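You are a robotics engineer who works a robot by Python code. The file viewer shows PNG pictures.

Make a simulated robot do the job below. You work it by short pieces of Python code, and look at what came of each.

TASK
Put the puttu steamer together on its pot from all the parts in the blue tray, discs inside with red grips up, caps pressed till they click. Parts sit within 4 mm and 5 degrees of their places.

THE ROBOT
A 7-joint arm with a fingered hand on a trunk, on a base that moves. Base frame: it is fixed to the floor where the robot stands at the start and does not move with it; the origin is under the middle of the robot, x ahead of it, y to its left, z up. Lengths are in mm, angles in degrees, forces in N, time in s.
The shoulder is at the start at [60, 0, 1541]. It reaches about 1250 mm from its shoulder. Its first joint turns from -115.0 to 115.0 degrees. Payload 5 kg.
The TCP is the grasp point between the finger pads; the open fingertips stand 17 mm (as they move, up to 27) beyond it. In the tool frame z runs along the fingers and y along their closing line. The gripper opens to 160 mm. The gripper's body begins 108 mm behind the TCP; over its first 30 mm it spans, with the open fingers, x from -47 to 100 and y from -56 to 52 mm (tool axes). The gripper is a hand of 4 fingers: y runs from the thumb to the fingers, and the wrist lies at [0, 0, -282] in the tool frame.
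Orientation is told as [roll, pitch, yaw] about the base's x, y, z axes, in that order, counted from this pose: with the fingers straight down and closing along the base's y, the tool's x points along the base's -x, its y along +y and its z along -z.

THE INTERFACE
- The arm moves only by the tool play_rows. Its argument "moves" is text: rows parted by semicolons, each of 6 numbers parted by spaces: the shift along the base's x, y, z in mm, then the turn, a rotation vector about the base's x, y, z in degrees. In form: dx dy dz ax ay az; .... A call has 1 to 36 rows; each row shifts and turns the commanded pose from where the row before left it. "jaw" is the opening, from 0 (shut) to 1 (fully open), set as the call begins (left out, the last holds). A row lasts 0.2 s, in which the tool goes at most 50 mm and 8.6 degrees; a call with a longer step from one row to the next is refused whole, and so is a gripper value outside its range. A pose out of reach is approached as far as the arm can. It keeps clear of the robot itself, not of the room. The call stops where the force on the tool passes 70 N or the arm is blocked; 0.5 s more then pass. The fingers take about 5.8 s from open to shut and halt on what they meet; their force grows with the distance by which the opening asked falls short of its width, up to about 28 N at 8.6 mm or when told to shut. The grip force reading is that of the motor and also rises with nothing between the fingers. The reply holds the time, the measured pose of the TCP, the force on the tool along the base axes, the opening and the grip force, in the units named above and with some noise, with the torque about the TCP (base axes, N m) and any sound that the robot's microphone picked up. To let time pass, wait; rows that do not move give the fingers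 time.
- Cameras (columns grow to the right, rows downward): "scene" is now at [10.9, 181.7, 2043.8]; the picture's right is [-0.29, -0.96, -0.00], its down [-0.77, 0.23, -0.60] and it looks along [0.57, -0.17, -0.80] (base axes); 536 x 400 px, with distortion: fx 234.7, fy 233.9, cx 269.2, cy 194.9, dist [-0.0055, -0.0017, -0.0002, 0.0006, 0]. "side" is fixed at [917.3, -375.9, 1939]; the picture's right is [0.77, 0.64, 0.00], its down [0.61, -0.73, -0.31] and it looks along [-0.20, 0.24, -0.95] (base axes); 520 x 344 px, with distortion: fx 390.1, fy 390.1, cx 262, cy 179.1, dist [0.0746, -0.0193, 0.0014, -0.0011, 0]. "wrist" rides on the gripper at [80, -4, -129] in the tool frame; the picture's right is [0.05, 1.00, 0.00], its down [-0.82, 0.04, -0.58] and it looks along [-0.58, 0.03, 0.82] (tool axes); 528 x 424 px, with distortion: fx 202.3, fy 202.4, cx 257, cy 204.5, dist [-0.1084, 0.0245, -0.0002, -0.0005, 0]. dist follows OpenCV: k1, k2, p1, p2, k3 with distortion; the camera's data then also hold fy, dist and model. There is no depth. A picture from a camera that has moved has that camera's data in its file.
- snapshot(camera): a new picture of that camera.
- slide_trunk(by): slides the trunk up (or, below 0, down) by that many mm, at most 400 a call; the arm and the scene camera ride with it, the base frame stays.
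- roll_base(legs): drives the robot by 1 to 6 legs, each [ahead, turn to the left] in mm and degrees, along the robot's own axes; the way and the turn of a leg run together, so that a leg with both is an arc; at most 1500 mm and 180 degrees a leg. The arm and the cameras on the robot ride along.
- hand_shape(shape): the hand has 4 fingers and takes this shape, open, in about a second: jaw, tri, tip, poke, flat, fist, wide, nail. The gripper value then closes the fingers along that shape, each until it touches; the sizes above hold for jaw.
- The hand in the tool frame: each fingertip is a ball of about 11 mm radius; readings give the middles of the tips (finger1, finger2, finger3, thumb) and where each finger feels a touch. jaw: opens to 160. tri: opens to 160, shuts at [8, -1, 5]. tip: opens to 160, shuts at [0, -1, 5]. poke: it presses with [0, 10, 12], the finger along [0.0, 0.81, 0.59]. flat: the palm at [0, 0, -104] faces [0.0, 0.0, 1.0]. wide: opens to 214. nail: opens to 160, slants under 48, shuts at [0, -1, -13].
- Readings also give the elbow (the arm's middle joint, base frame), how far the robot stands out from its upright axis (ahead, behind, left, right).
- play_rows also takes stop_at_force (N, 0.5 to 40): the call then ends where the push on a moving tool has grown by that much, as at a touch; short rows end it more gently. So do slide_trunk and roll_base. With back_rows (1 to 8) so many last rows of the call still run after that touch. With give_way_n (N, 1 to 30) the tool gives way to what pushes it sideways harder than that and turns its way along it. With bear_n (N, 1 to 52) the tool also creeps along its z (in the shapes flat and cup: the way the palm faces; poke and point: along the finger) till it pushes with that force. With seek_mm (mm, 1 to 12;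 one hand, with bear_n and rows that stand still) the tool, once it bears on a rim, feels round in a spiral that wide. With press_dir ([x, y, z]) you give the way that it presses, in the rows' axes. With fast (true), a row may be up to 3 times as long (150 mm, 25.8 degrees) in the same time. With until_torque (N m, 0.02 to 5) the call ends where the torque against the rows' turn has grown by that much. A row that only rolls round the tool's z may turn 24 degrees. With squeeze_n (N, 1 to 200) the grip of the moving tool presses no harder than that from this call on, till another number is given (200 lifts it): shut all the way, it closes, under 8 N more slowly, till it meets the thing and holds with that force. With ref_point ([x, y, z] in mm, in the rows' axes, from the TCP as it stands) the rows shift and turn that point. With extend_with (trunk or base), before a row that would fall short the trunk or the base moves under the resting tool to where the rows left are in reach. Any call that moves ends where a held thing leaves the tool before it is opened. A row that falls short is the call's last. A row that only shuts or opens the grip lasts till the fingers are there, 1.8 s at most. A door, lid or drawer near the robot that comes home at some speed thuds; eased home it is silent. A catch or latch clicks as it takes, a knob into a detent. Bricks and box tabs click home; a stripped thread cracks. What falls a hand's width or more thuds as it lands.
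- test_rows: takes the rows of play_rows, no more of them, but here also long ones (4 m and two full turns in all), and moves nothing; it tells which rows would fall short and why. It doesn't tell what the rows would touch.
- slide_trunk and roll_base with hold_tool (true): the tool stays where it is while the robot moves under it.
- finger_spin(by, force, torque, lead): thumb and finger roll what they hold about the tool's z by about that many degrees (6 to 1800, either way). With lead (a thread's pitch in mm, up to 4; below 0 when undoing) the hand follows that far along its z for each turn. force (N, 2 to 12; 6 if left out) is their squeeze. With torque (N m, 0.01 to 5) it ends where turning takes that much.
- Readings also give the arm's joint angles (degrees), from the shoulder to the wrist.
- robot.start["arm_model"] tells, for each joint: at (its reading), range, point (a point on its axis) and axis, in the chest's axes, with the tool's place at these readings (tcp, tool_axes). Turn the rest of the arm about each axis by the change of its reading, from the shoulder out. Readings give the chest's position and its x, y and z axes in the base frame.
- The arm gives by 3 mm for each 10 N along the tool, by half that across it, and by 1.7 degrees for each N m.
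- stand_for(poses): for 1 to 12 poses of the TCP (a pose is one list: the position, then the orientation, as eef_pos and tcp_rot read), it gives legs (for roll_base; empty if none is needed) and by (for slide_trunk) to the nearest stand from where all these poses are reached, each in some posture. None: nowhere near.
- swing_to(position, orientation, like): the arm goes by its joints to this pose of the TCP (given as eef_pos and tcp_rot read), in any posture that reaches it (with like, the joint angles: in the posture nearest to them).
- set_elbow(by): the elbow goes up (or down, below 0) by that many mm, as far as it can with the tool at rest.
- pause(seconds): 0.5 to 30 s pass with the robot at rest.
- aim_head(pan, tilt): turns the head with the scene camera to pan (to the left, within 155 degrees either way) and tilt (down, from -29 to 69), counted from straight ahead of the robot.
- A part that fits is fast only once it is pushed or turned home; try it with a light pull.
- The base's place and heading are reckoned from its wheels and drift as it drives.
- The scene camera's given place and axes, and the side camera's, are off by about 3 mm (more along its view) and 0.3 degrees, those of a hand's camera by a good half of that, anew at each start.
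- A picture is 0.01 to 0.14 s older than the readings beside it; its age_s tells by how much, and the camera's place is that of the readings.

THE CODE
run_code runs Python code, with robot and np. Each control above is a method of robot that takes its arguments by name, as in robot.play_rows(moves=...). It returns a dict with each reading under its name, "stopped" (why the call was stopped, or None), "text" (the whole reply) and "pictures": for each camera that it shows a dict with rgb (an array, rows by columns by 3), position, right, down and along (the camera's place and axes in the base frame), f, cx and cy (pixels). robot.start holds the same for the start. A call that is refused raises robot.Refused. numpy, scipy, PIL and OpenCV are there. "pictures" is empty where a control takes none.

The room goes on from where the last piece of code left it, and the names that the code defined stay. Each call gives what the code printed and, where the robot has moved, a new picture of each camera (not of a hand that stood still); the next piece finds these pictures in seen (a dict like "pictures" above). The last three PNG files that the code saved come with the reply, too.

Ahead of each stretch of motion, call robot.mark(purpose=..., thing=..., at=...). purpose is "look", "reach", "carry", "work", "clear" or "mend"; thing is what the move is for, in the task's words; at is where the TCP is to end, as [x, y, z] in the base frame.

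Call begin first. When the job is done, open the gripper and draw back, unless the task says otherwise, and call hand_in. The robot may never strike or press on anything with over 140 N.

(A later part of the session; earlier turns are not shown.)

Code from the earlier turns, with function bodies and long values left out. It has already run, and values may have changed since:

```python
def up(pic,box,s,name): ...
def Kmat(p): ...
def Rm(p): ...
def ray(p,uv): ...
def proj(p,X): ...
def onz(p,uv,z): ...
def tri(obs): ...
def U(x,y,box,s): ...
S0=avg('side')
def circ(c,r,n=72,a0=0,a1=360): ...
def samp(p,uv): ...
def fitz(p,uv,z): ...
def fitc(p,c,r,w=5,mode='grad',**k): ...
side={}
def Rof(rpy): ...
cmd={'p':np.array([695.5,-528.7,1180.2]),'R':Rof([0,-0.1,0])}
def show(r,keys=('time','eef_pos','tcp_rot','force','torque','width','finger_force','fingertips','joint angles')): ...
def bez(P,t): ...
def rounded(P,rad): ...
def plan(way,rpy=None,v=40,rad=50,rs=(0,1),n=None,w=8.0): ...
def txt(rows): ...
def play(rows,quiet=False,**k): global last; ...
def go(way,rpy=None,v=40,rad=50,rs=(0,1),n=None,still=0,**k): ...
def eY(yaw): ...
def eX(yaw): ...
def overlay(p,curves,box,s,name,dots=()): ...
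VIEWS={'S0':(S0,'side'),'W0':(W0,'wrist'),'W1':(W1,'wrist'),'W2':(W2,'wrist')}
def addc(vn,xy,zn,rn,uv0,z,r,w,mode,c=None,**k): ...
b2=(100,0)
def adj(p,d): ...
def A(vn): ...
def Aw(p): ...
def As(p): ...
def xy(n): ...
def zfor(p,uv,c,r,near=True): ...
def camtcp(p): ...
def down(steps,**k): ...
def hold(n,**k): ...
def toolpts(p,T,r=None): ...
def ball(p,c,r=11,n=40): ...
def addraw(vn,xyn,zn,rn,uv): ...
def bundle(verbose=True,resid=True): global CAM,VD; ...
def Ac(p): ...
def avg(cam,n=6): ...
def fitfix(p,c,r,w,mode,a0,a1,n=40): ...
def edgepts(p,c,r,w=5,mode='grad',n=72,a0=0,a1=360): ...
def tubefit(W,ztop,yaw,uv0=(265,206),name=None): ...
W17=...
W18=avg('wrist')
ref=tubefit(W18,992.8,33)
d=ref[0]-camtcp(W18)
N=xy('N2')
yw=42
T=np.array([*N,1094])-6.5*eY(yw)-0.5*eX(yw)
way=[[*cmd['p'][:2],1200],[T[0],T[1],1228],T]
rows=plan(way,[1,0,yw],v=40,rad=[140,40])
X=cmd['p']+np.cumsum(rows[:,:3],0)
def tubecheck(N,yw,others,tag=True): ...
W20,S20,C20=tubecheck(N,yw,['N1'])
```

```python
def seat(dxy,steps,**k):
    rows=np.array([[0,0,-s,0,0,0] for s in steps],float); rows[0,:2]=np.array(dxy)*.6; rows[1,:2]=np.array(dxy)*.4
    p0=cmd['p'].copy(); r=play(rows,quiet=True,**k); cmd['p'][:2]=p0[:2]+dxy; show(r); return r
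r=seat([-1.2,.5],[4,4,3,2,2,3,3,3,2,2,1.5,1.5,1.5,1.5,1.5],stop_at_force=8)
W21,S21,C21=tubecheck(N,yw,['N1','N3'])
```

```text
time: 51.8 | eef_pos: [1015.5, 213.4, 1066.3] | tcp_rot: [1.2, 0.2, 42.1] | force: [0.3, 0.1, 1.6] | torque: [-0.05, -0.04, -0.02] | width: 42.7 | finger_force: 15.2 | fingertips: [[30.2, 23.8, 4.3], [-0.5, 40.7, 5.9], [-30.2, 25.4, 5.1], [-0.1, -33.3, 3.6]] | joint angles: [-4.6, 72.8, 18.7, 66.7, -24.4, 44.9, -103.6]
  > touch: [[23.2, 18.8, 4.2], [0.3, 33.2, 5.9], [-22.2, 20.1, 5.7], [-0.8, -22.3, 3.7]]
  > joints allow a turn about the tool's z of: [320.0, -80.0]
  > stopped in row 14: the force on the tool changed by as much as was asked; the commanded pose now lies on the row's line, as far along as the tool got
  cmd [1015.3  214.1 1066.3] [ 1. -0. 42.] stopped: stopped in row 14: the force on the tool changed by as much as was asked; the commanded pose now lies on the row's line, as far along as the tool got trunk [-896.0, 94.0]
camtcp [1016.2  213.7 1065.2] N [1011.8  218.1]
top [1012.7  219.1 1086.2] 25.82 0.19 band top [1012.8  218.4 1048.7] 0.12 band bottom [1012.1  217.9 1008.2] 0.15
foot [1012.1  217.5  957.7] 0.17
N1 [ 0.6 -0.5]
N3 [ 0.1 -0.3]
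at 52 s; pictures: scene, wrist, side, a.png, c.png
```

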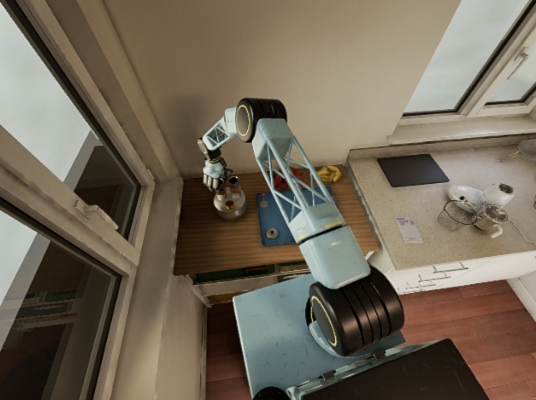

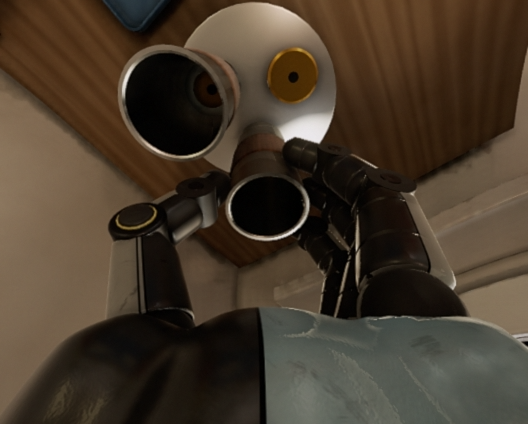

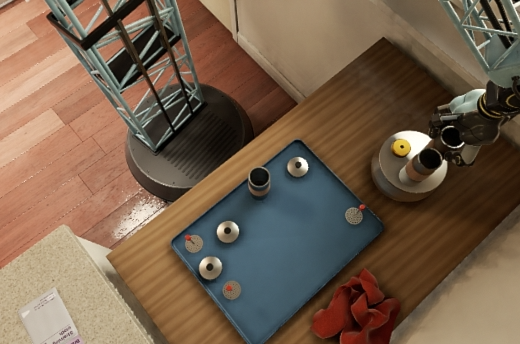

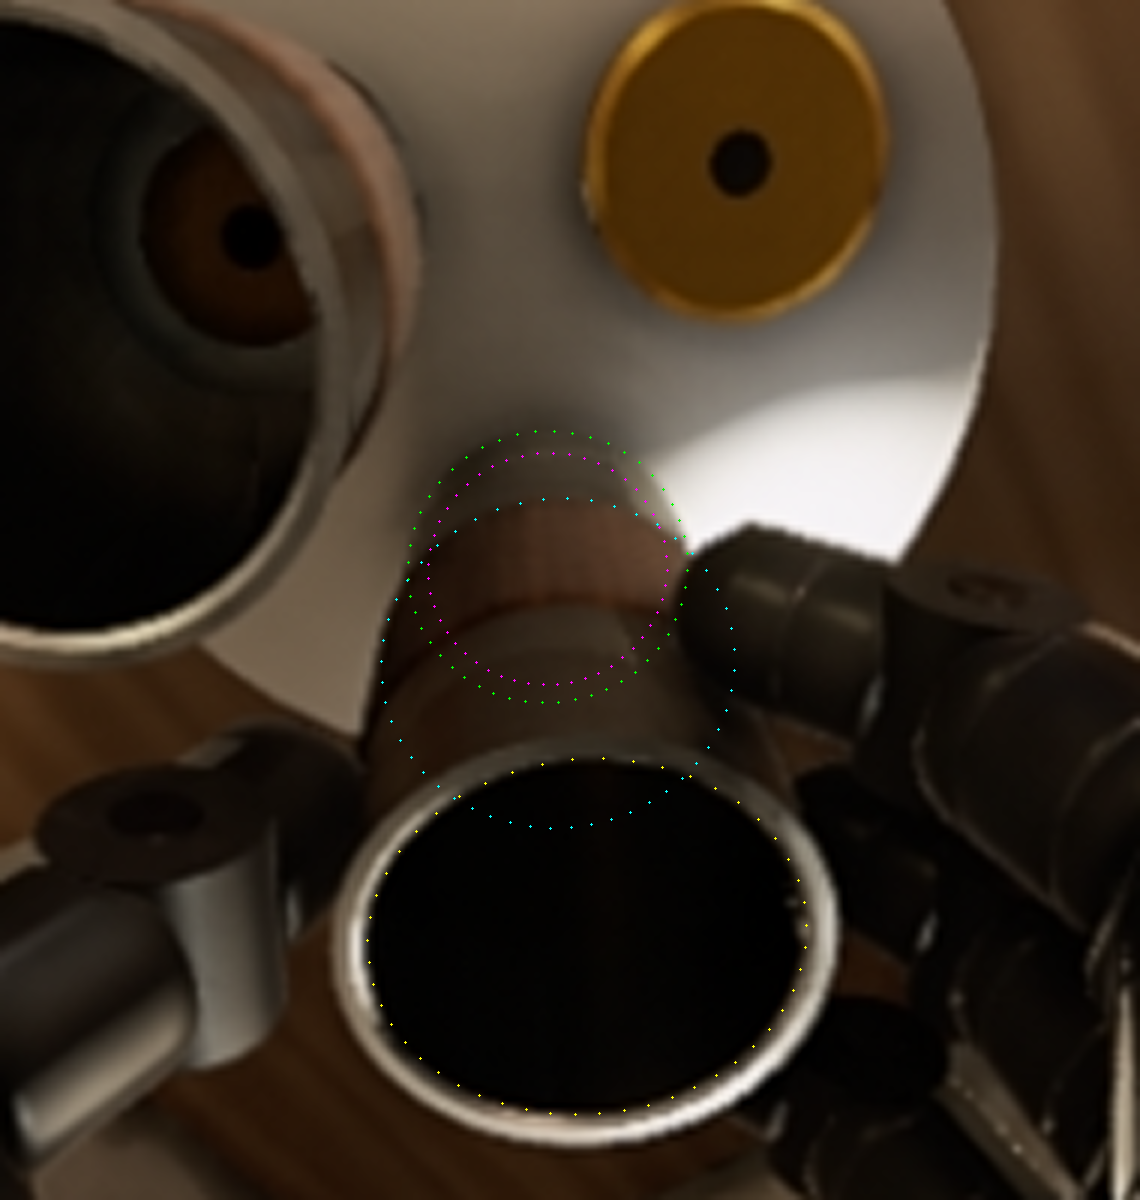

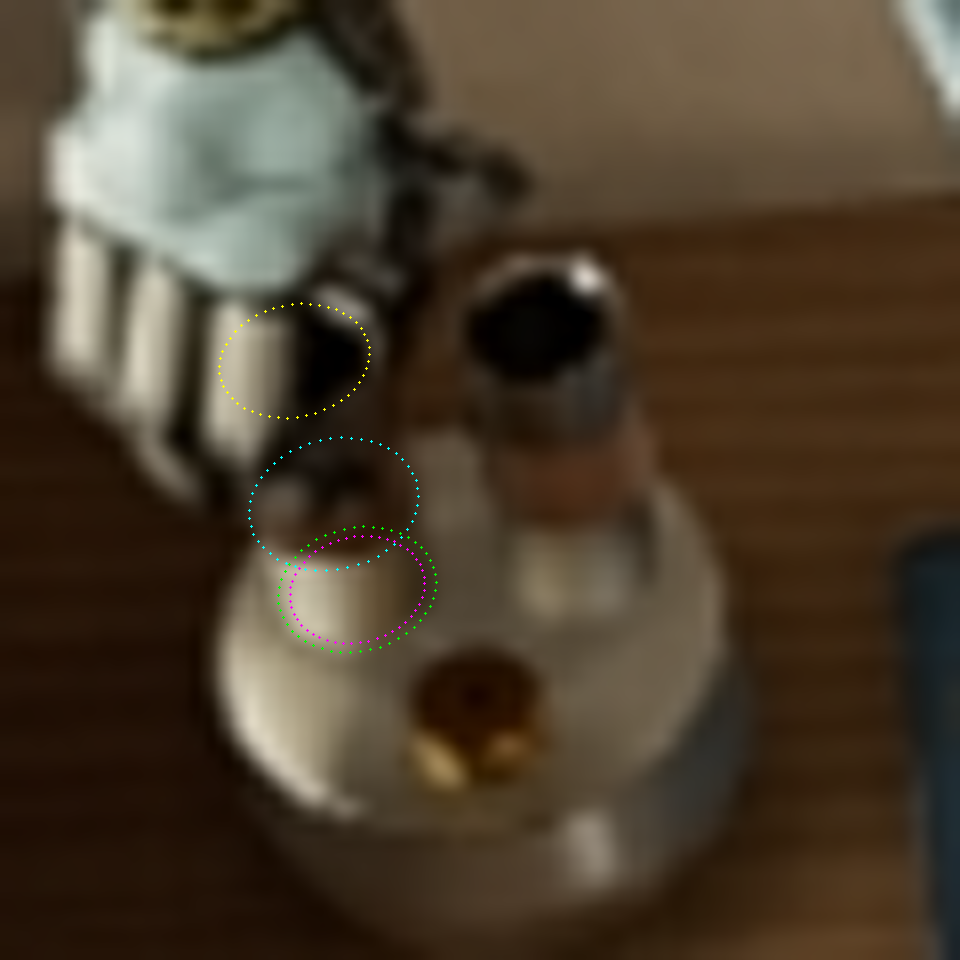

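```python
robot.mark(purpose='clear',thing='second tube',at=[1015,214,1125])
r=hold(1,jaw=84/160)
W22=avg('wrist')
for k in ['N2','N3']: print(k,fitc(Aw(W22),[*xy(k),1086.5],24.7,3,'lrise')[:3])
if r['width']>76:
    yw=10; tA=np.array([*xy('tubeA'),972])-6.8*eY(yw)-0.3*eX(yw)
    robot.mark(purpose='reach',thing='third tube',at=tA.tolist())
    r=go([[*cmd['p'][:2],1150],[tA[0],tA[1],1100],[tA[0],tA[1],1022]],[0,0,yw],v=45,rad=[35,70],rs=(.2,.9))
    W23=avg('wrist');S23=avg('side');print(camtcp(W23))
    f=fitc(Aw(W23),[*xy('tubeA'),992.8],24.7,3,'rise'); d=f[0]-camtcp(W23); print(f[:3],xy('tubeA'),d@eX(yw),d@eY(yw))
    overlay(As(S23),[circ([*xy(k),1086.5],24.7,40) for k in ['N2','N3']]+[circ([*xy('N1'),974.6],21,40)],(360,105,475,205),10,'b.png')
```

```text
time: 53.7 | eef_pos: [1015.6, 213.6, 1066.1] | tcp_rot: [1.3, 0.1, 42.1] | force: [0.2, 0.1, 0.3] | torque: [0.0, -0.01, -0.03] | width: 85.1 | finger_force: 0.1 | fingertips: [[29.9, 51.9, 5.5], [0.4, 57.1, 7.0], [-30.0, 51.9, 8.0], [0.1, -54.4, 4.0]] | joint angles: [-4.5, 72.8, 18.8, 66.6, -24.4, 44.9, -103.7]
  > mean force: [-0.16, -0.16, 0.43]
  > joints allow a turn about the tool's z of: [320.0, -80.0]
  cmd [1015.3  214.1 1066.3] [ 1. -0. 42.] stopped: None trunk [-896.0, 94.0]
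N2 (array([1011.7,  217.8, 1086.5]), np.float64(24.3), np.float64(0.1))
N3 (array([1001.7,  137.8, 1086.5]), np.float64(24.55), np.float64(0.1))
time: 57.4 | eef_pos: [706.3, -132.0, 1020.9] | tcp_rot: [0.4, 0.2, 10.2] | force: [-0.2, 0.2, -0.2] | torque: [0.02, 0.02, -0.01] | width: 83.6 | finger_force: 0.1 | fingertips: [[29.9, 51.9, 5.5], [-0.3, 52.8, 6.8], [-30.0, 51.9, 8.0], [0.1, -54.4, 4.0]] | joint angles: [16.9, 58.7, 1.5, 119.6, -26.2, 2.2, -90.0]
  > joints allow a turn about the tool's z of: [360.0, -130.0]
  cmd [ 706.1 -132.6 1022. ] [ 0.  0. 10.] stopped: None trunk [-896.0, 94.0]
[ 706.6 -132.8 1020.7]
(array([ 704.6, -126. ,  992.8]), np.float64(24.66), np.float64(0.1)) [ 704.6 -125.9] 0.8098749960508937 7.0286807305352506
at 57 s; pictures: scene, wrist, side, b.png
```

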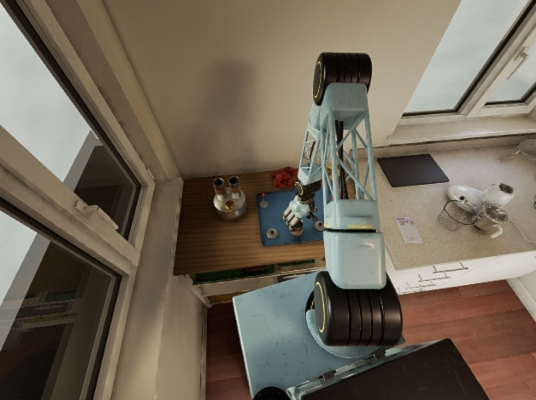

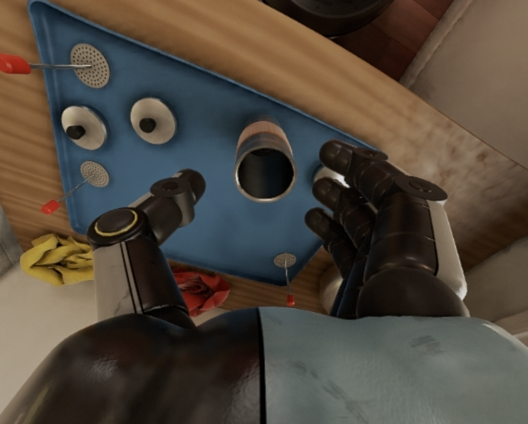

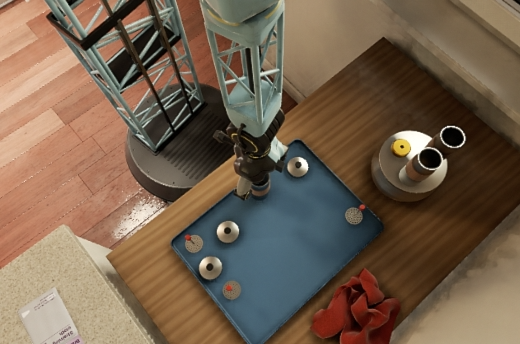

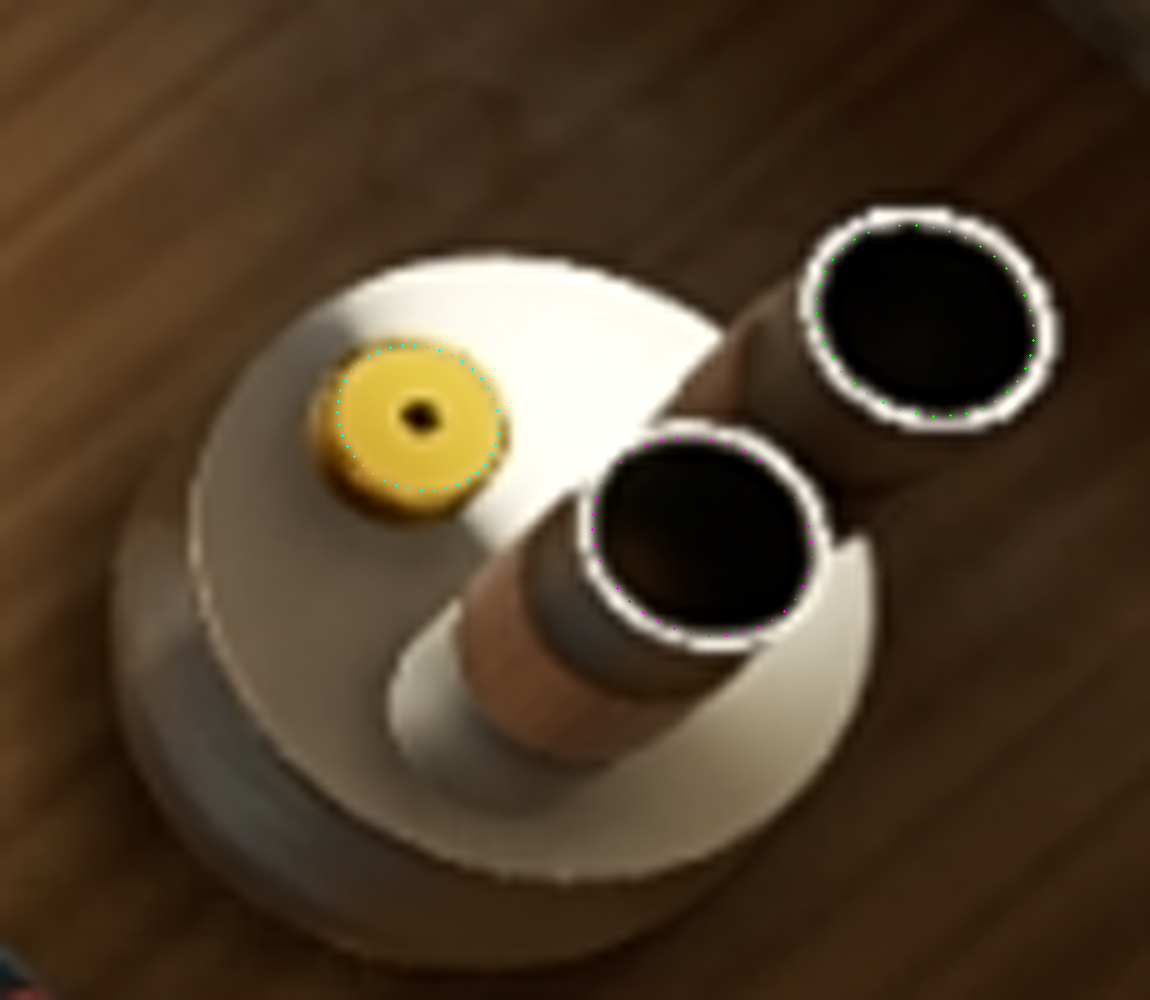

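```python
r=go([cmd['p']*[1,1,0]+[0,0,972.5]],v=20,quiet=True)
W24=avg('wrist'); ref=tubefit(W24,992.8,yw,(268,206)); d=ref[0]-camtcp(W24); print(d@eX(yw),d@eY(yw))
if np.hypot(d@eX(yw)-1,d@eY(yw)-7)<3:
    r=hold(1,jaw=20/160,squeeze_n=15)
    W25=avg('wrist'); t=tubefit(W25,992.8,yw,(268,206)); print([a-b-(camtcp(W25)-camtcp(W24)) for a,b in zip(t,ref)]); d=t[0]-camtcp(W25); print(d@eX(yw),d@eY(yw))
up(W23,(0,0,200,230),5,'a.png')
```

```text
top [ 702.7 -126.6  992.8] 24.57 0.1 band top [ 704.7 -125.7  955.3] 0.1 band bottom [ 702.5 -126.7  914.8] 0.21
1.8047521500769996 5.879315979548713
time: 60.4 | eef_pos: [706.4, -130.7, 973.2] | tcp_rot: [0.4, 0.1, 10.2] | force: [-1.2, 0.6, -0.2] | torque: [0.02, 0.01, 0.01] | width: 41.0 | finger_force: 14.7 | fingertips: [[30.2, 25.4, 5.7], [-0.2, 41.0, 6.2], [-29.5, 26.0, 4.8], [-0.2, -31.8, 4.1]] | joint angles: [15.5, 64.5, 0.1, 116.2, -26.4, -0.6, -89.2]
  > mean force: [0.04, 0.16, 0.0]
  > touch: [[22.9, 21.4, 5.2], [-0.2, 33.1, 6.9], [-24.3, 20.6, 5.9], [-0.3, -22.5, 4.1]]
  > joints allow a turn about the tool's z of: [360.0, -150.0]
  cmd [ 706.1 -132.6  972.5] [ 0.  0. 10.] stopped: None trunk [-896.0, 94.0]
top [ 702.9 -126.   992.8] 24.71 0.11 band top [ 704.7 -125.4  955.3] 0.14 band bottom [ 702.7 -127.2  914.8] 0.22
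[array([ 0.1,  0.8, -0.3]), array([-0.1,  0.4, -0.3]), array([ 0.1, -0.5, -0.3])]
1.8053179213894195 6.600944992981795
at 60 s; pictures: scene, wrist, side, a.png
```

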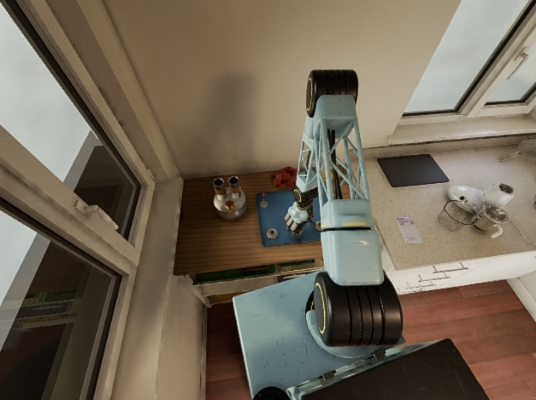

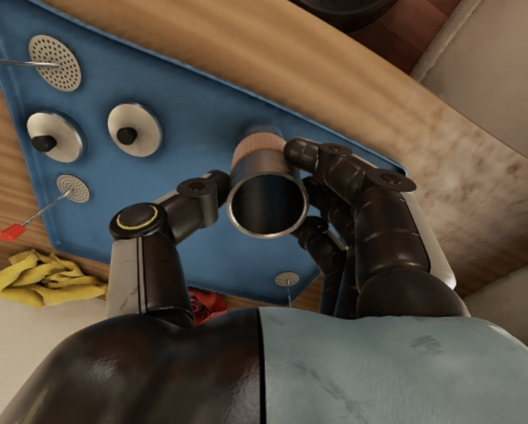

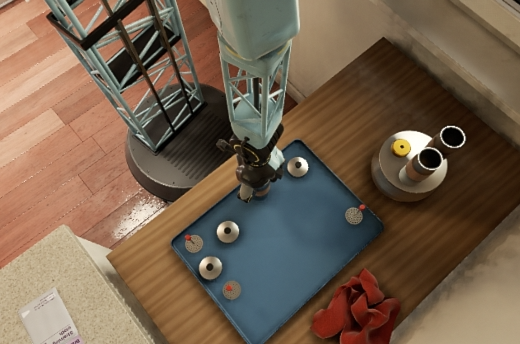

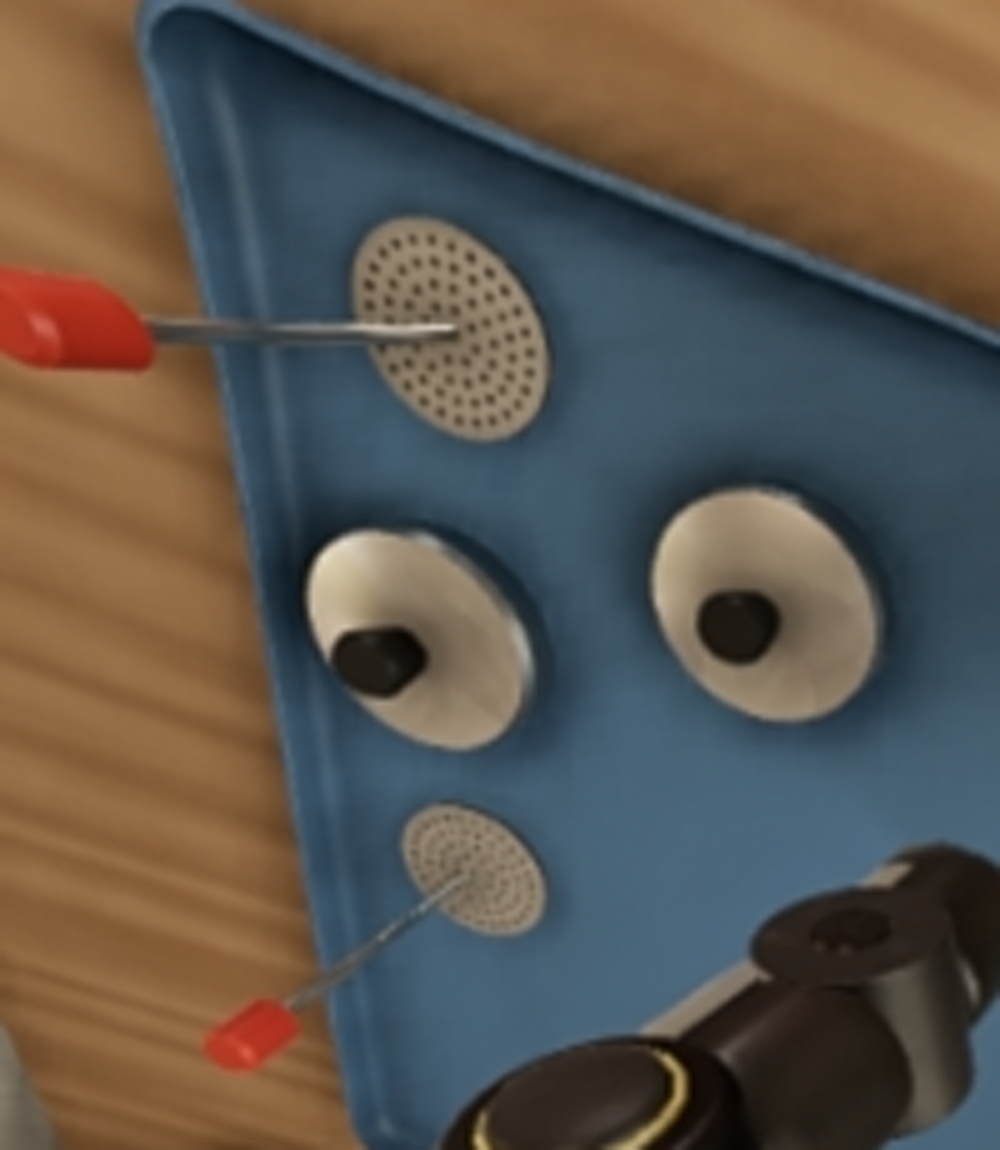

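```python
N=xy('N1'); T=np.array([*N,1096])-6.5*eY(yw)-0.2*eX(yw)
robot.mark(purpose='carry',thing='third tube',at=[float(T[0]),float(T[1]),1066])
rows=plan([[*cmd['p'][:2],1090],[T[0]-8,T[1],1145],T],[0.4,0,yw],v=40,rad=[85,30])
print(robot.test_rows(moves=txt(rows))['text'])
r=play(np.vstack([rows,np.zeros((1,6))]))
W26,S26,C26=tubecheck(N,yw,[])
LC=np.mean([xy(k) for k in ['N1','N2','N3']],0)
print('lid',fitfix(Aw(W26),[*LC,956],89,3,'grad',130,260)[:2],LC)
print('N3',fitfix(Aw(W26),[*xy('N3'),1086.5],24.6,3,'lrise',0,150)[:2],xy('N3'))
zt=camtcp(W26)[2]+20
overlay(As(S26),[circ([*N,zt-128.5],28.1,50),circ([*N,957.5],24,50),circ([*N,zt-78],29.3,50)],(370,100,470,195),10,'b.png')
```

```text
every row is in reach
fingertips at the last pose, as now bent (base frame): [[905.0, 200.0, 1091.0], [931.0, 221.0, 1089.0], [964.0, 212.0, 1090.0], [944.0, 149.0, 1092.0]]
time: 64.2 | eef_pos: [937.1, 181.3, 1094.6] | tcp_rot: [0.3, 0.3, 10.1] | force: [-0.6, 0.4, -1.1] | torque: [-0.06, -0.02, -0.02] | width: 41.7 | finger_force: 14.9 | fingertips: [[29.6, 25.5, 5.5], [0.4, 39.1, 7.2], [-29.7, 26.1, 5.6], [-0.2, -31.8, 4.1]] | joint angles: [-7.5, 61.6, 9.4, 86.6, -14.7, 33.1, -75.7]
  > touch: [[22.6, 20.6, 4.8], [0.3, 32.4, 7.2], [-23.6, 19.6, 5.0], [-0.3, -22.6, 4.1]]
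  > joints allow a turn about the tool's z of: [300.0, -130.0]
  cmd [ 939.2  180.5 1096. ] [ 0.4  0.  10. ] stopped: None trunk [-896.0, 94.0]
camtcp [ 936.7  179.2 1094.3] N [937.8 186.9]
top [ 934.2  185.5 1115.3] 24.78 0.2 band top [ 936.3  186.6 1077.8] 0.11 band bottom [ 934.8  183.6 1037.3] 0.2
foot [936.6 184.4 986.8] 0.28
lid (array([984. , 180.5, 956. ]), 0.10147661356879212) [983.8 181.2]
N3 (array([1001.3,  137.1, 1086.5]), 0.10751490271948505) [1001.8  138.5]
at 64 s; pictures: scene, wrist, side, a.png, c.png, b.png
```

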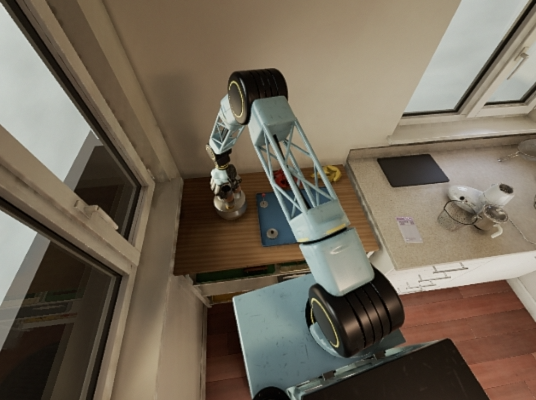

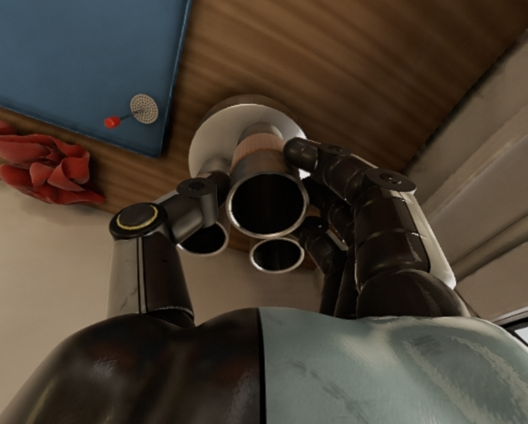

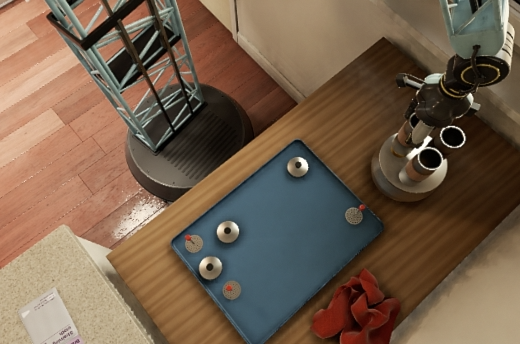

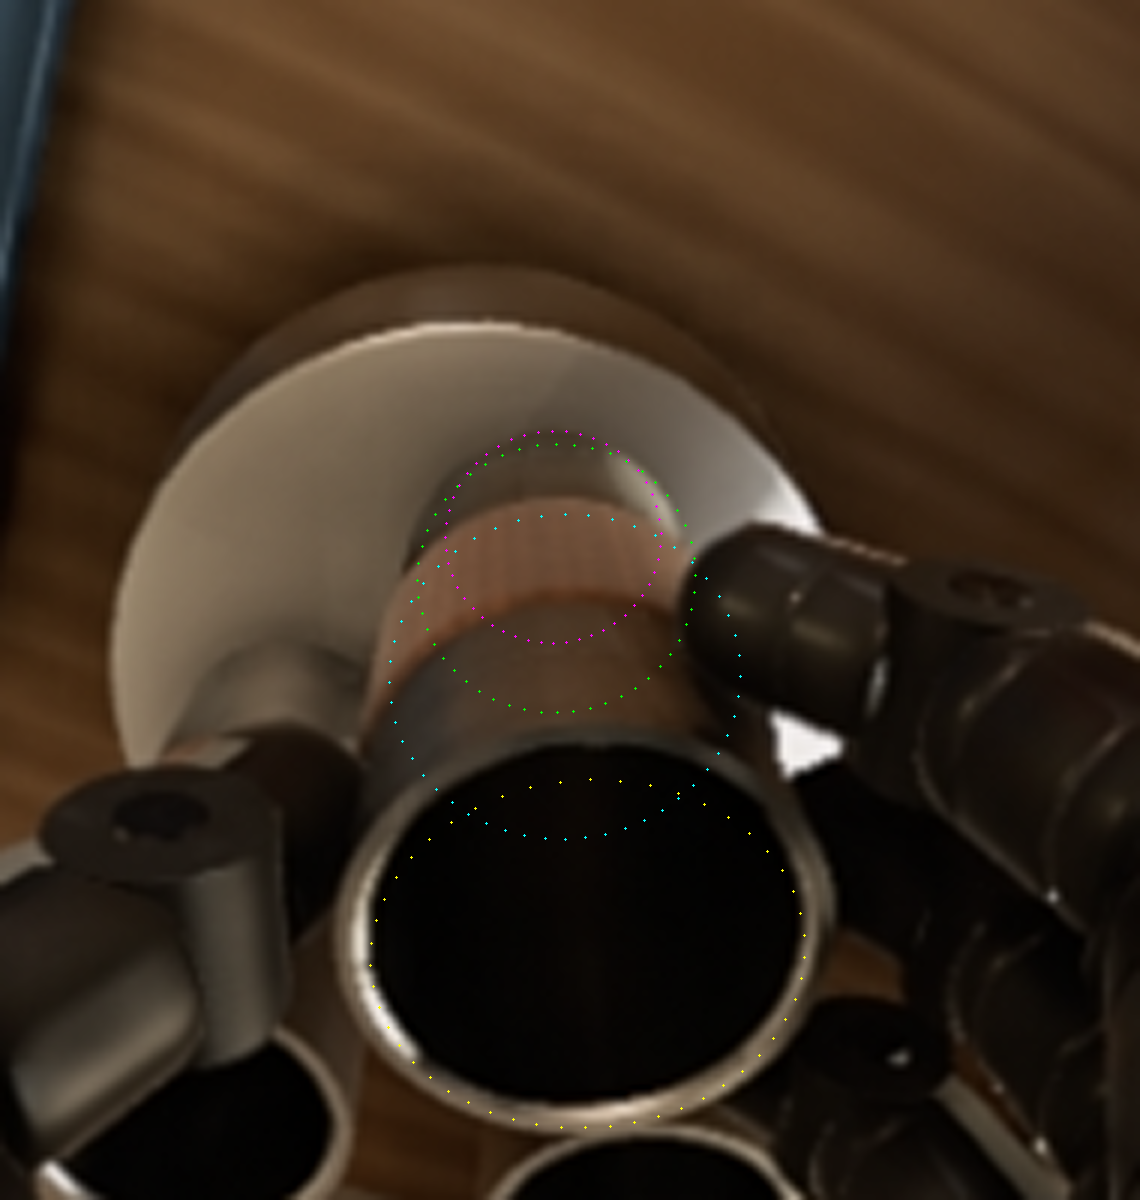

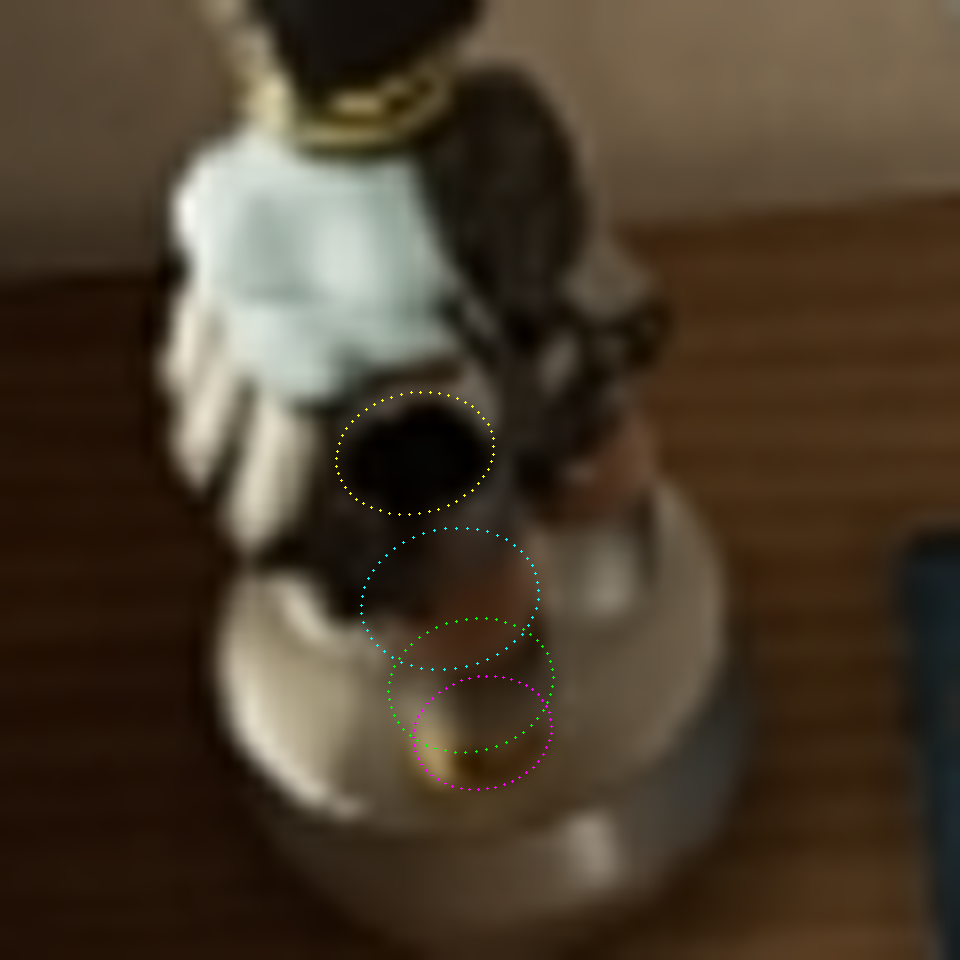

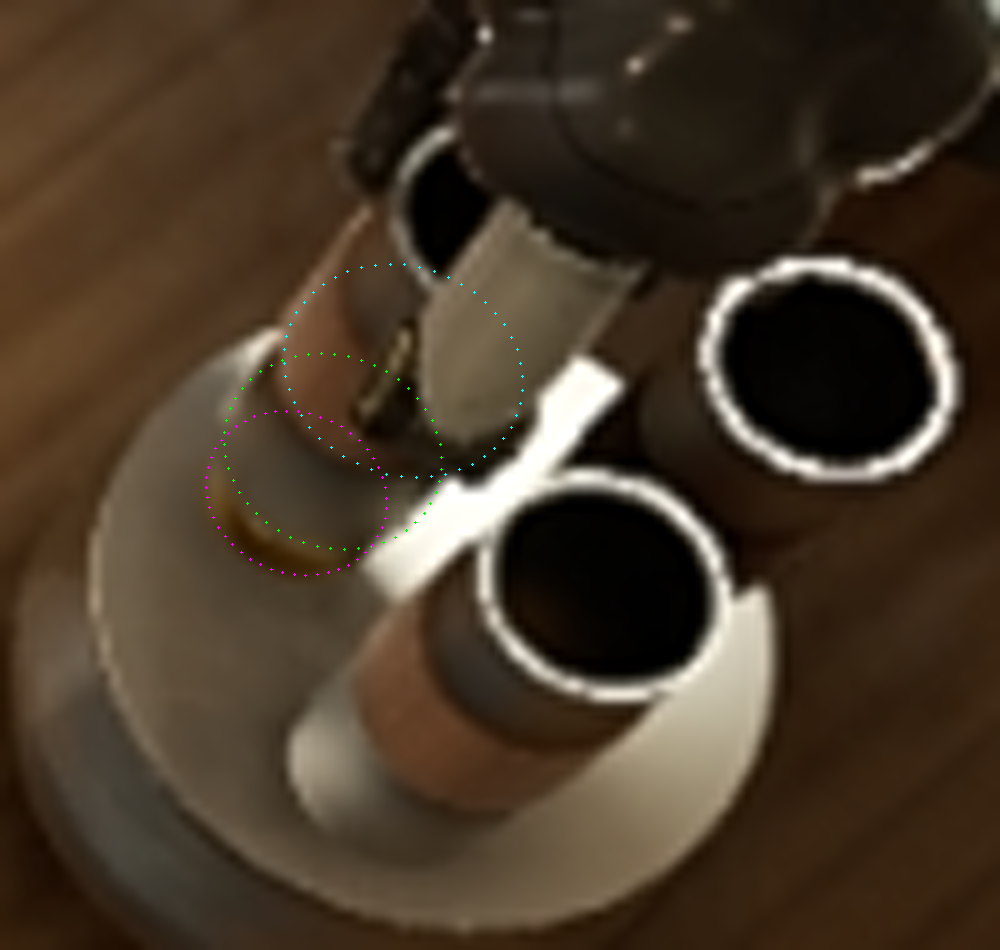

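```python
r=seat([2.7,1.6],[4,4,3,2,2,3,3,3,2,2,1.5,1.5,1.5,1.5,1.5],stop_at_force=8)
W27,S27,C27=tubecheck(N,yw,[])
print('lid',fitfix(Aw(W27),[*LC,956],89,3,'grad',130,260)[:2],LC)
overlay(As(S27),[circ([*N,957.5],28.1,50),circ([*N,1086.5],24.7,50)],(370,100,470,195),10,'b.png')
a23=Aw(W23)
print('gripB bottom',zfor(a23,U(155,345,(0,0),5),xy('discB'),6),'top',zfor(a23,U(62,345,(0,0),5),xy('discB'),6))
print('gripC top',tri([(a23,U(229,1050,(0,0),5)),(A('S0'),proj(S0,side['gripC'][0])[0]),(A('W2'),U(186,181,b2,4))]))
print('knobB',tri([(a23,U(731,628,(0,0),5)),(A('S0'),proj(S0,side['kcapB'][0])[0])]),'knobC',tri([(a23,U(366,664,(0,0),5)),(A('S0'),proj(S0,side['kcapC'][0])[0])]))
for W in (W20,W21):
    p=Aw(W)
    for z in (976,979,982,985): print(z,fitfix(p,[*xy('N3'),z],16.7,2.5,'hfall',-110,50)[0][:2]-xy('N3'),end=' ')
    print()
```

```text
time: 67.5 | eef_pos: [942.6, 183.0, 1068.9] | tcp_rot: [0.4, 0.0, 10.2] | force: [-0.3, -1.4, 1.8] | torque: [-0.01, 0.03, -0.01] | width: 40.5 | finger_force: 15.5 | fingertips: [[30.4, 24.8, 5.1], [0.3, 40.0, 6.2], [-30.3, 25.8, 5.8], [-0.4, -33.1, 3.5]] | joint angles: [-7.8, 64.6, 9.2, 84.4, -15.0, 32.4, -75.6]
  > touch: [[23.0, 19.9, 5.2], [-0.9, 32.6, 5.4], [-23.8, 19.9, 6.5], [0.2, -23.7, 3.5]]
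  > joints allow a turn about the tool's z of: [300.0, -120.0]
  > stopped in row 14: the force on the tool changed by as much as was asked; the commanded pose now lies on the row's line, as far along as the tool got
  cmd [ 941.9  182.1 1068.9] [ 0.4  0.  10. ] stopped: stopped in row 14: the force on the tool changed by as much as was asked; the commanded pose now lies on the row's line, as far along as the tool got trunk [-896.0, 94.0]
camtcp [ 942.4  183.1 1067.8] N [937.8 186.9]
top [ 939.7  188.2 1088.8] 24.47 0.1 band top [ 941.1  189.4 1051.3] 0.19 band bottom [ 939.2  186.3 1010.8] 0.1
foot [938.9 187.6 960.3] 0.1
lid (array([984.4, 182. , 956. ]), 0.19099151192564534) [983.8 181.2]
gripB bottom 948.3 top 963.0
gripC top (array([ 823.8, -381.5,  964.9]), [0.6, 0.3, 0.9])
knobB (array([ 716.1, -273.6,  894.9]), [0.3, 0.3]) knobC (array([ 744.2, -374.7,  894.8]), [0.3, 0.3])
976 [ 0.4 -1.1] 979 [-0.2 -0.8] 982 [-0.9 -0.4] 985 [-1.6 -0.1] 
976 [ 0.7 -1. ] 979 [-0.1 -0.6] 982 [-0.9 -0.3] 985 [-1.7  0.1]
at 67 s; pictures: scene, wrist, side, a.png, c.png, b.png
```

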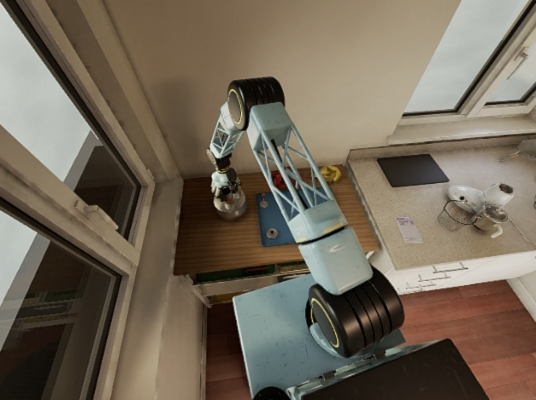

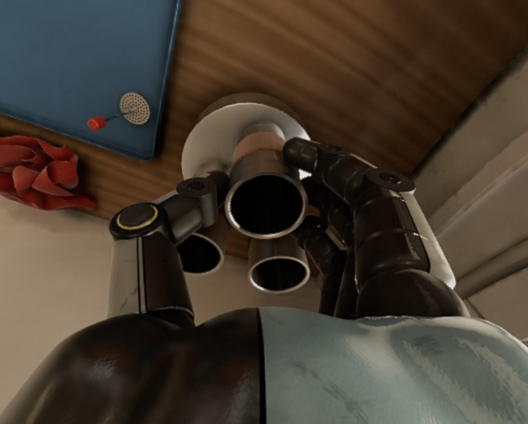

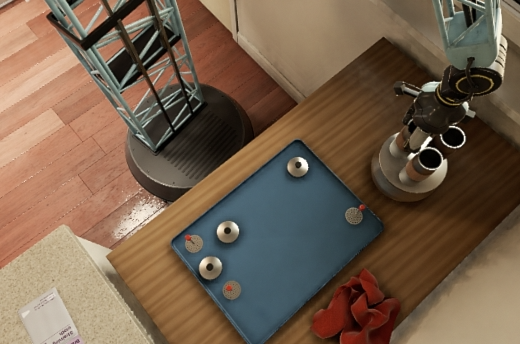

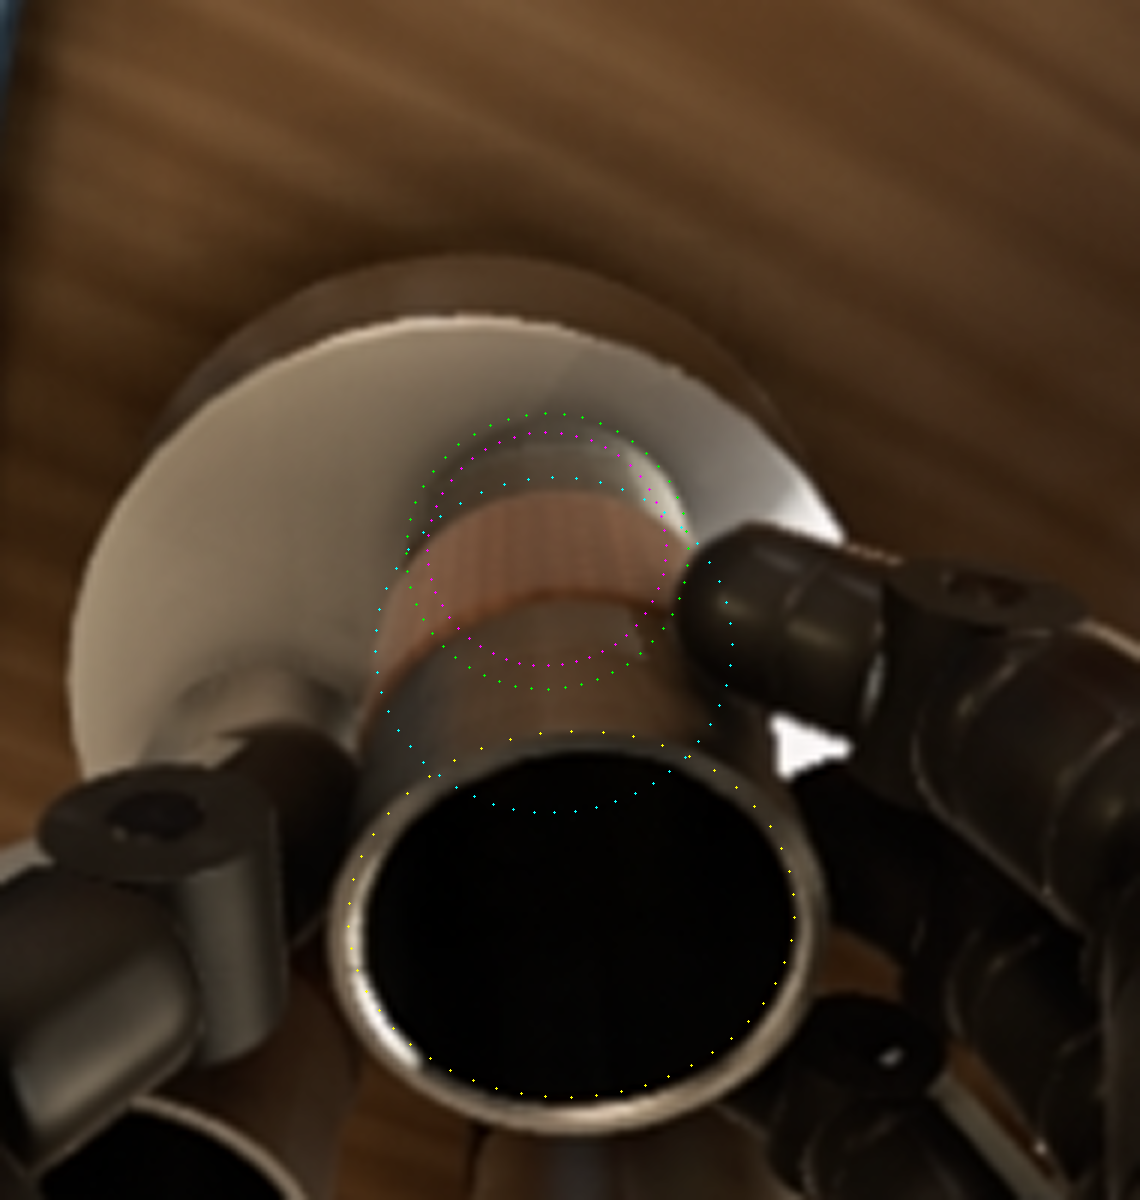

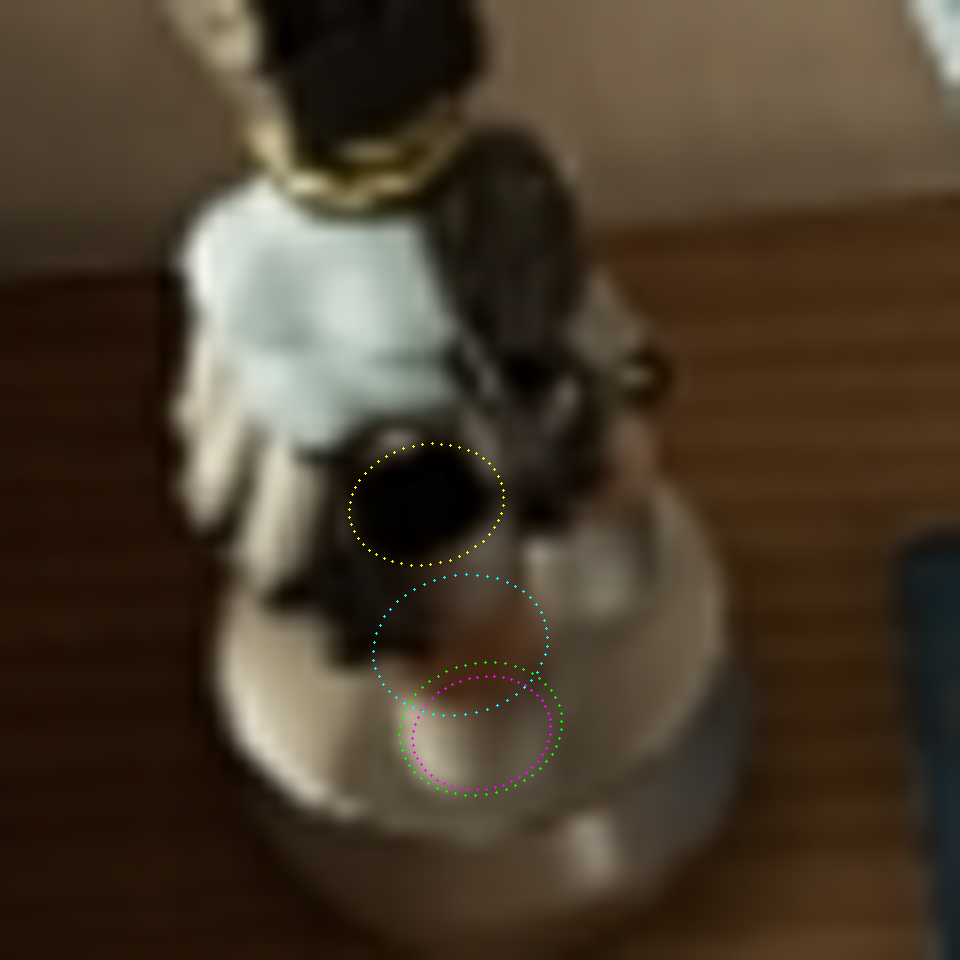

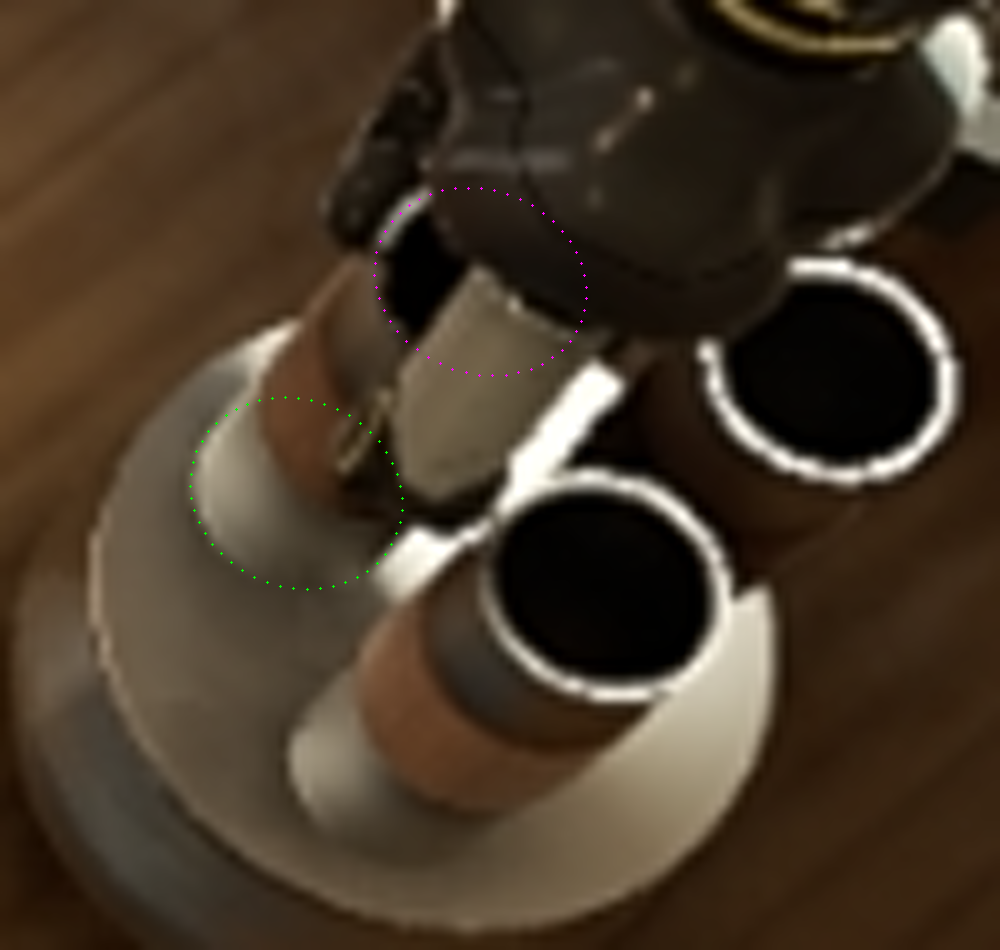

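```python
robot.mark(purpose='clear',thing='third tube',at=[942,175,1135])
r=hold(1,jaw=84/160)
W28=avg('wrist')
for k in ['N1','N2']: print(k,fitc(Aw(W28),[*xy(k),1086.5],24.7,3,'lrise')[:3],xy(k))
if r['width']>76:
    r=go([[*cmd['p'][:2],1130],[943,165,1136]],[0,0,10],v=30,rad=15,quiet=True)
    robot.mark(purpose='reach',thing='first disc by its red grip',at=[954.5,-12.3,965])
    r=robot.hand_shape(shape='tip'); last=r; show(r)
```

```text
time: 69.4 | eef_pos: [942.4, 182.3, 1066.9] | tcp_rot: [0.3, 0.1, 10.1] | force: [-0.3, 0.7, 0.0] | torque: [0.04, 0.0, 0.01] | width: 84.7 | finger_force: 0.1 | fingertips: [[30.4, 52.2, 6.1], [0.8, 56.4, 6.3], [-29.9, 51.7, 5.6], [-0.3, -53.4, 4.3]] | joint angles: [-7.8, 64.6, 9.2, 84.3, -15.0, 32.3, -75.6]
  > mean force: [-0.35, -0.22, 0.69]
  > joints allow a turn about the tool's z of: [300.0, -120.0]
  cmd [ 941.9  182.1 1068.9] [ 0.4  0.  10. ] stopped: None trunk [-896.0, 94.0]
N1 (array([ 938.5,  186.2, 1086.5]), np.float64(24.38), np.float64(0.19)) [937.8 186.9]
N2 (array([1012.2,  217.5, 1086.5]), np.float64(23.73), np.float64(0.39)) [1011.8  218.1]
time: 71.6 | eef_pos: [943.4, 165.1, 1132.4] | tcp_rot: [0.3, 0.1, 10.3] | force: [-0.8, 0.4, 0.6] | torque: [0.02, -0.02, 0.01] | width: 160.2 | finger_force: 0.2 | fingertips: [[29.3, 118.0, -10.1], [-0.1, 90.9, 5.8], [-30.5, 122.5, -12.8], [0.2, -91.9, 5.0]] | joint angles: [-5.6, 58.3, 10.5, 87.6, -14.9, 35.5, -76.8]
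  cmd [ 943.  165. 1136.] [ 0.  0. 10.] stopped: None trunk [-896.0, 94.0]
at 72 s; pictures: scene, wrist, side
```

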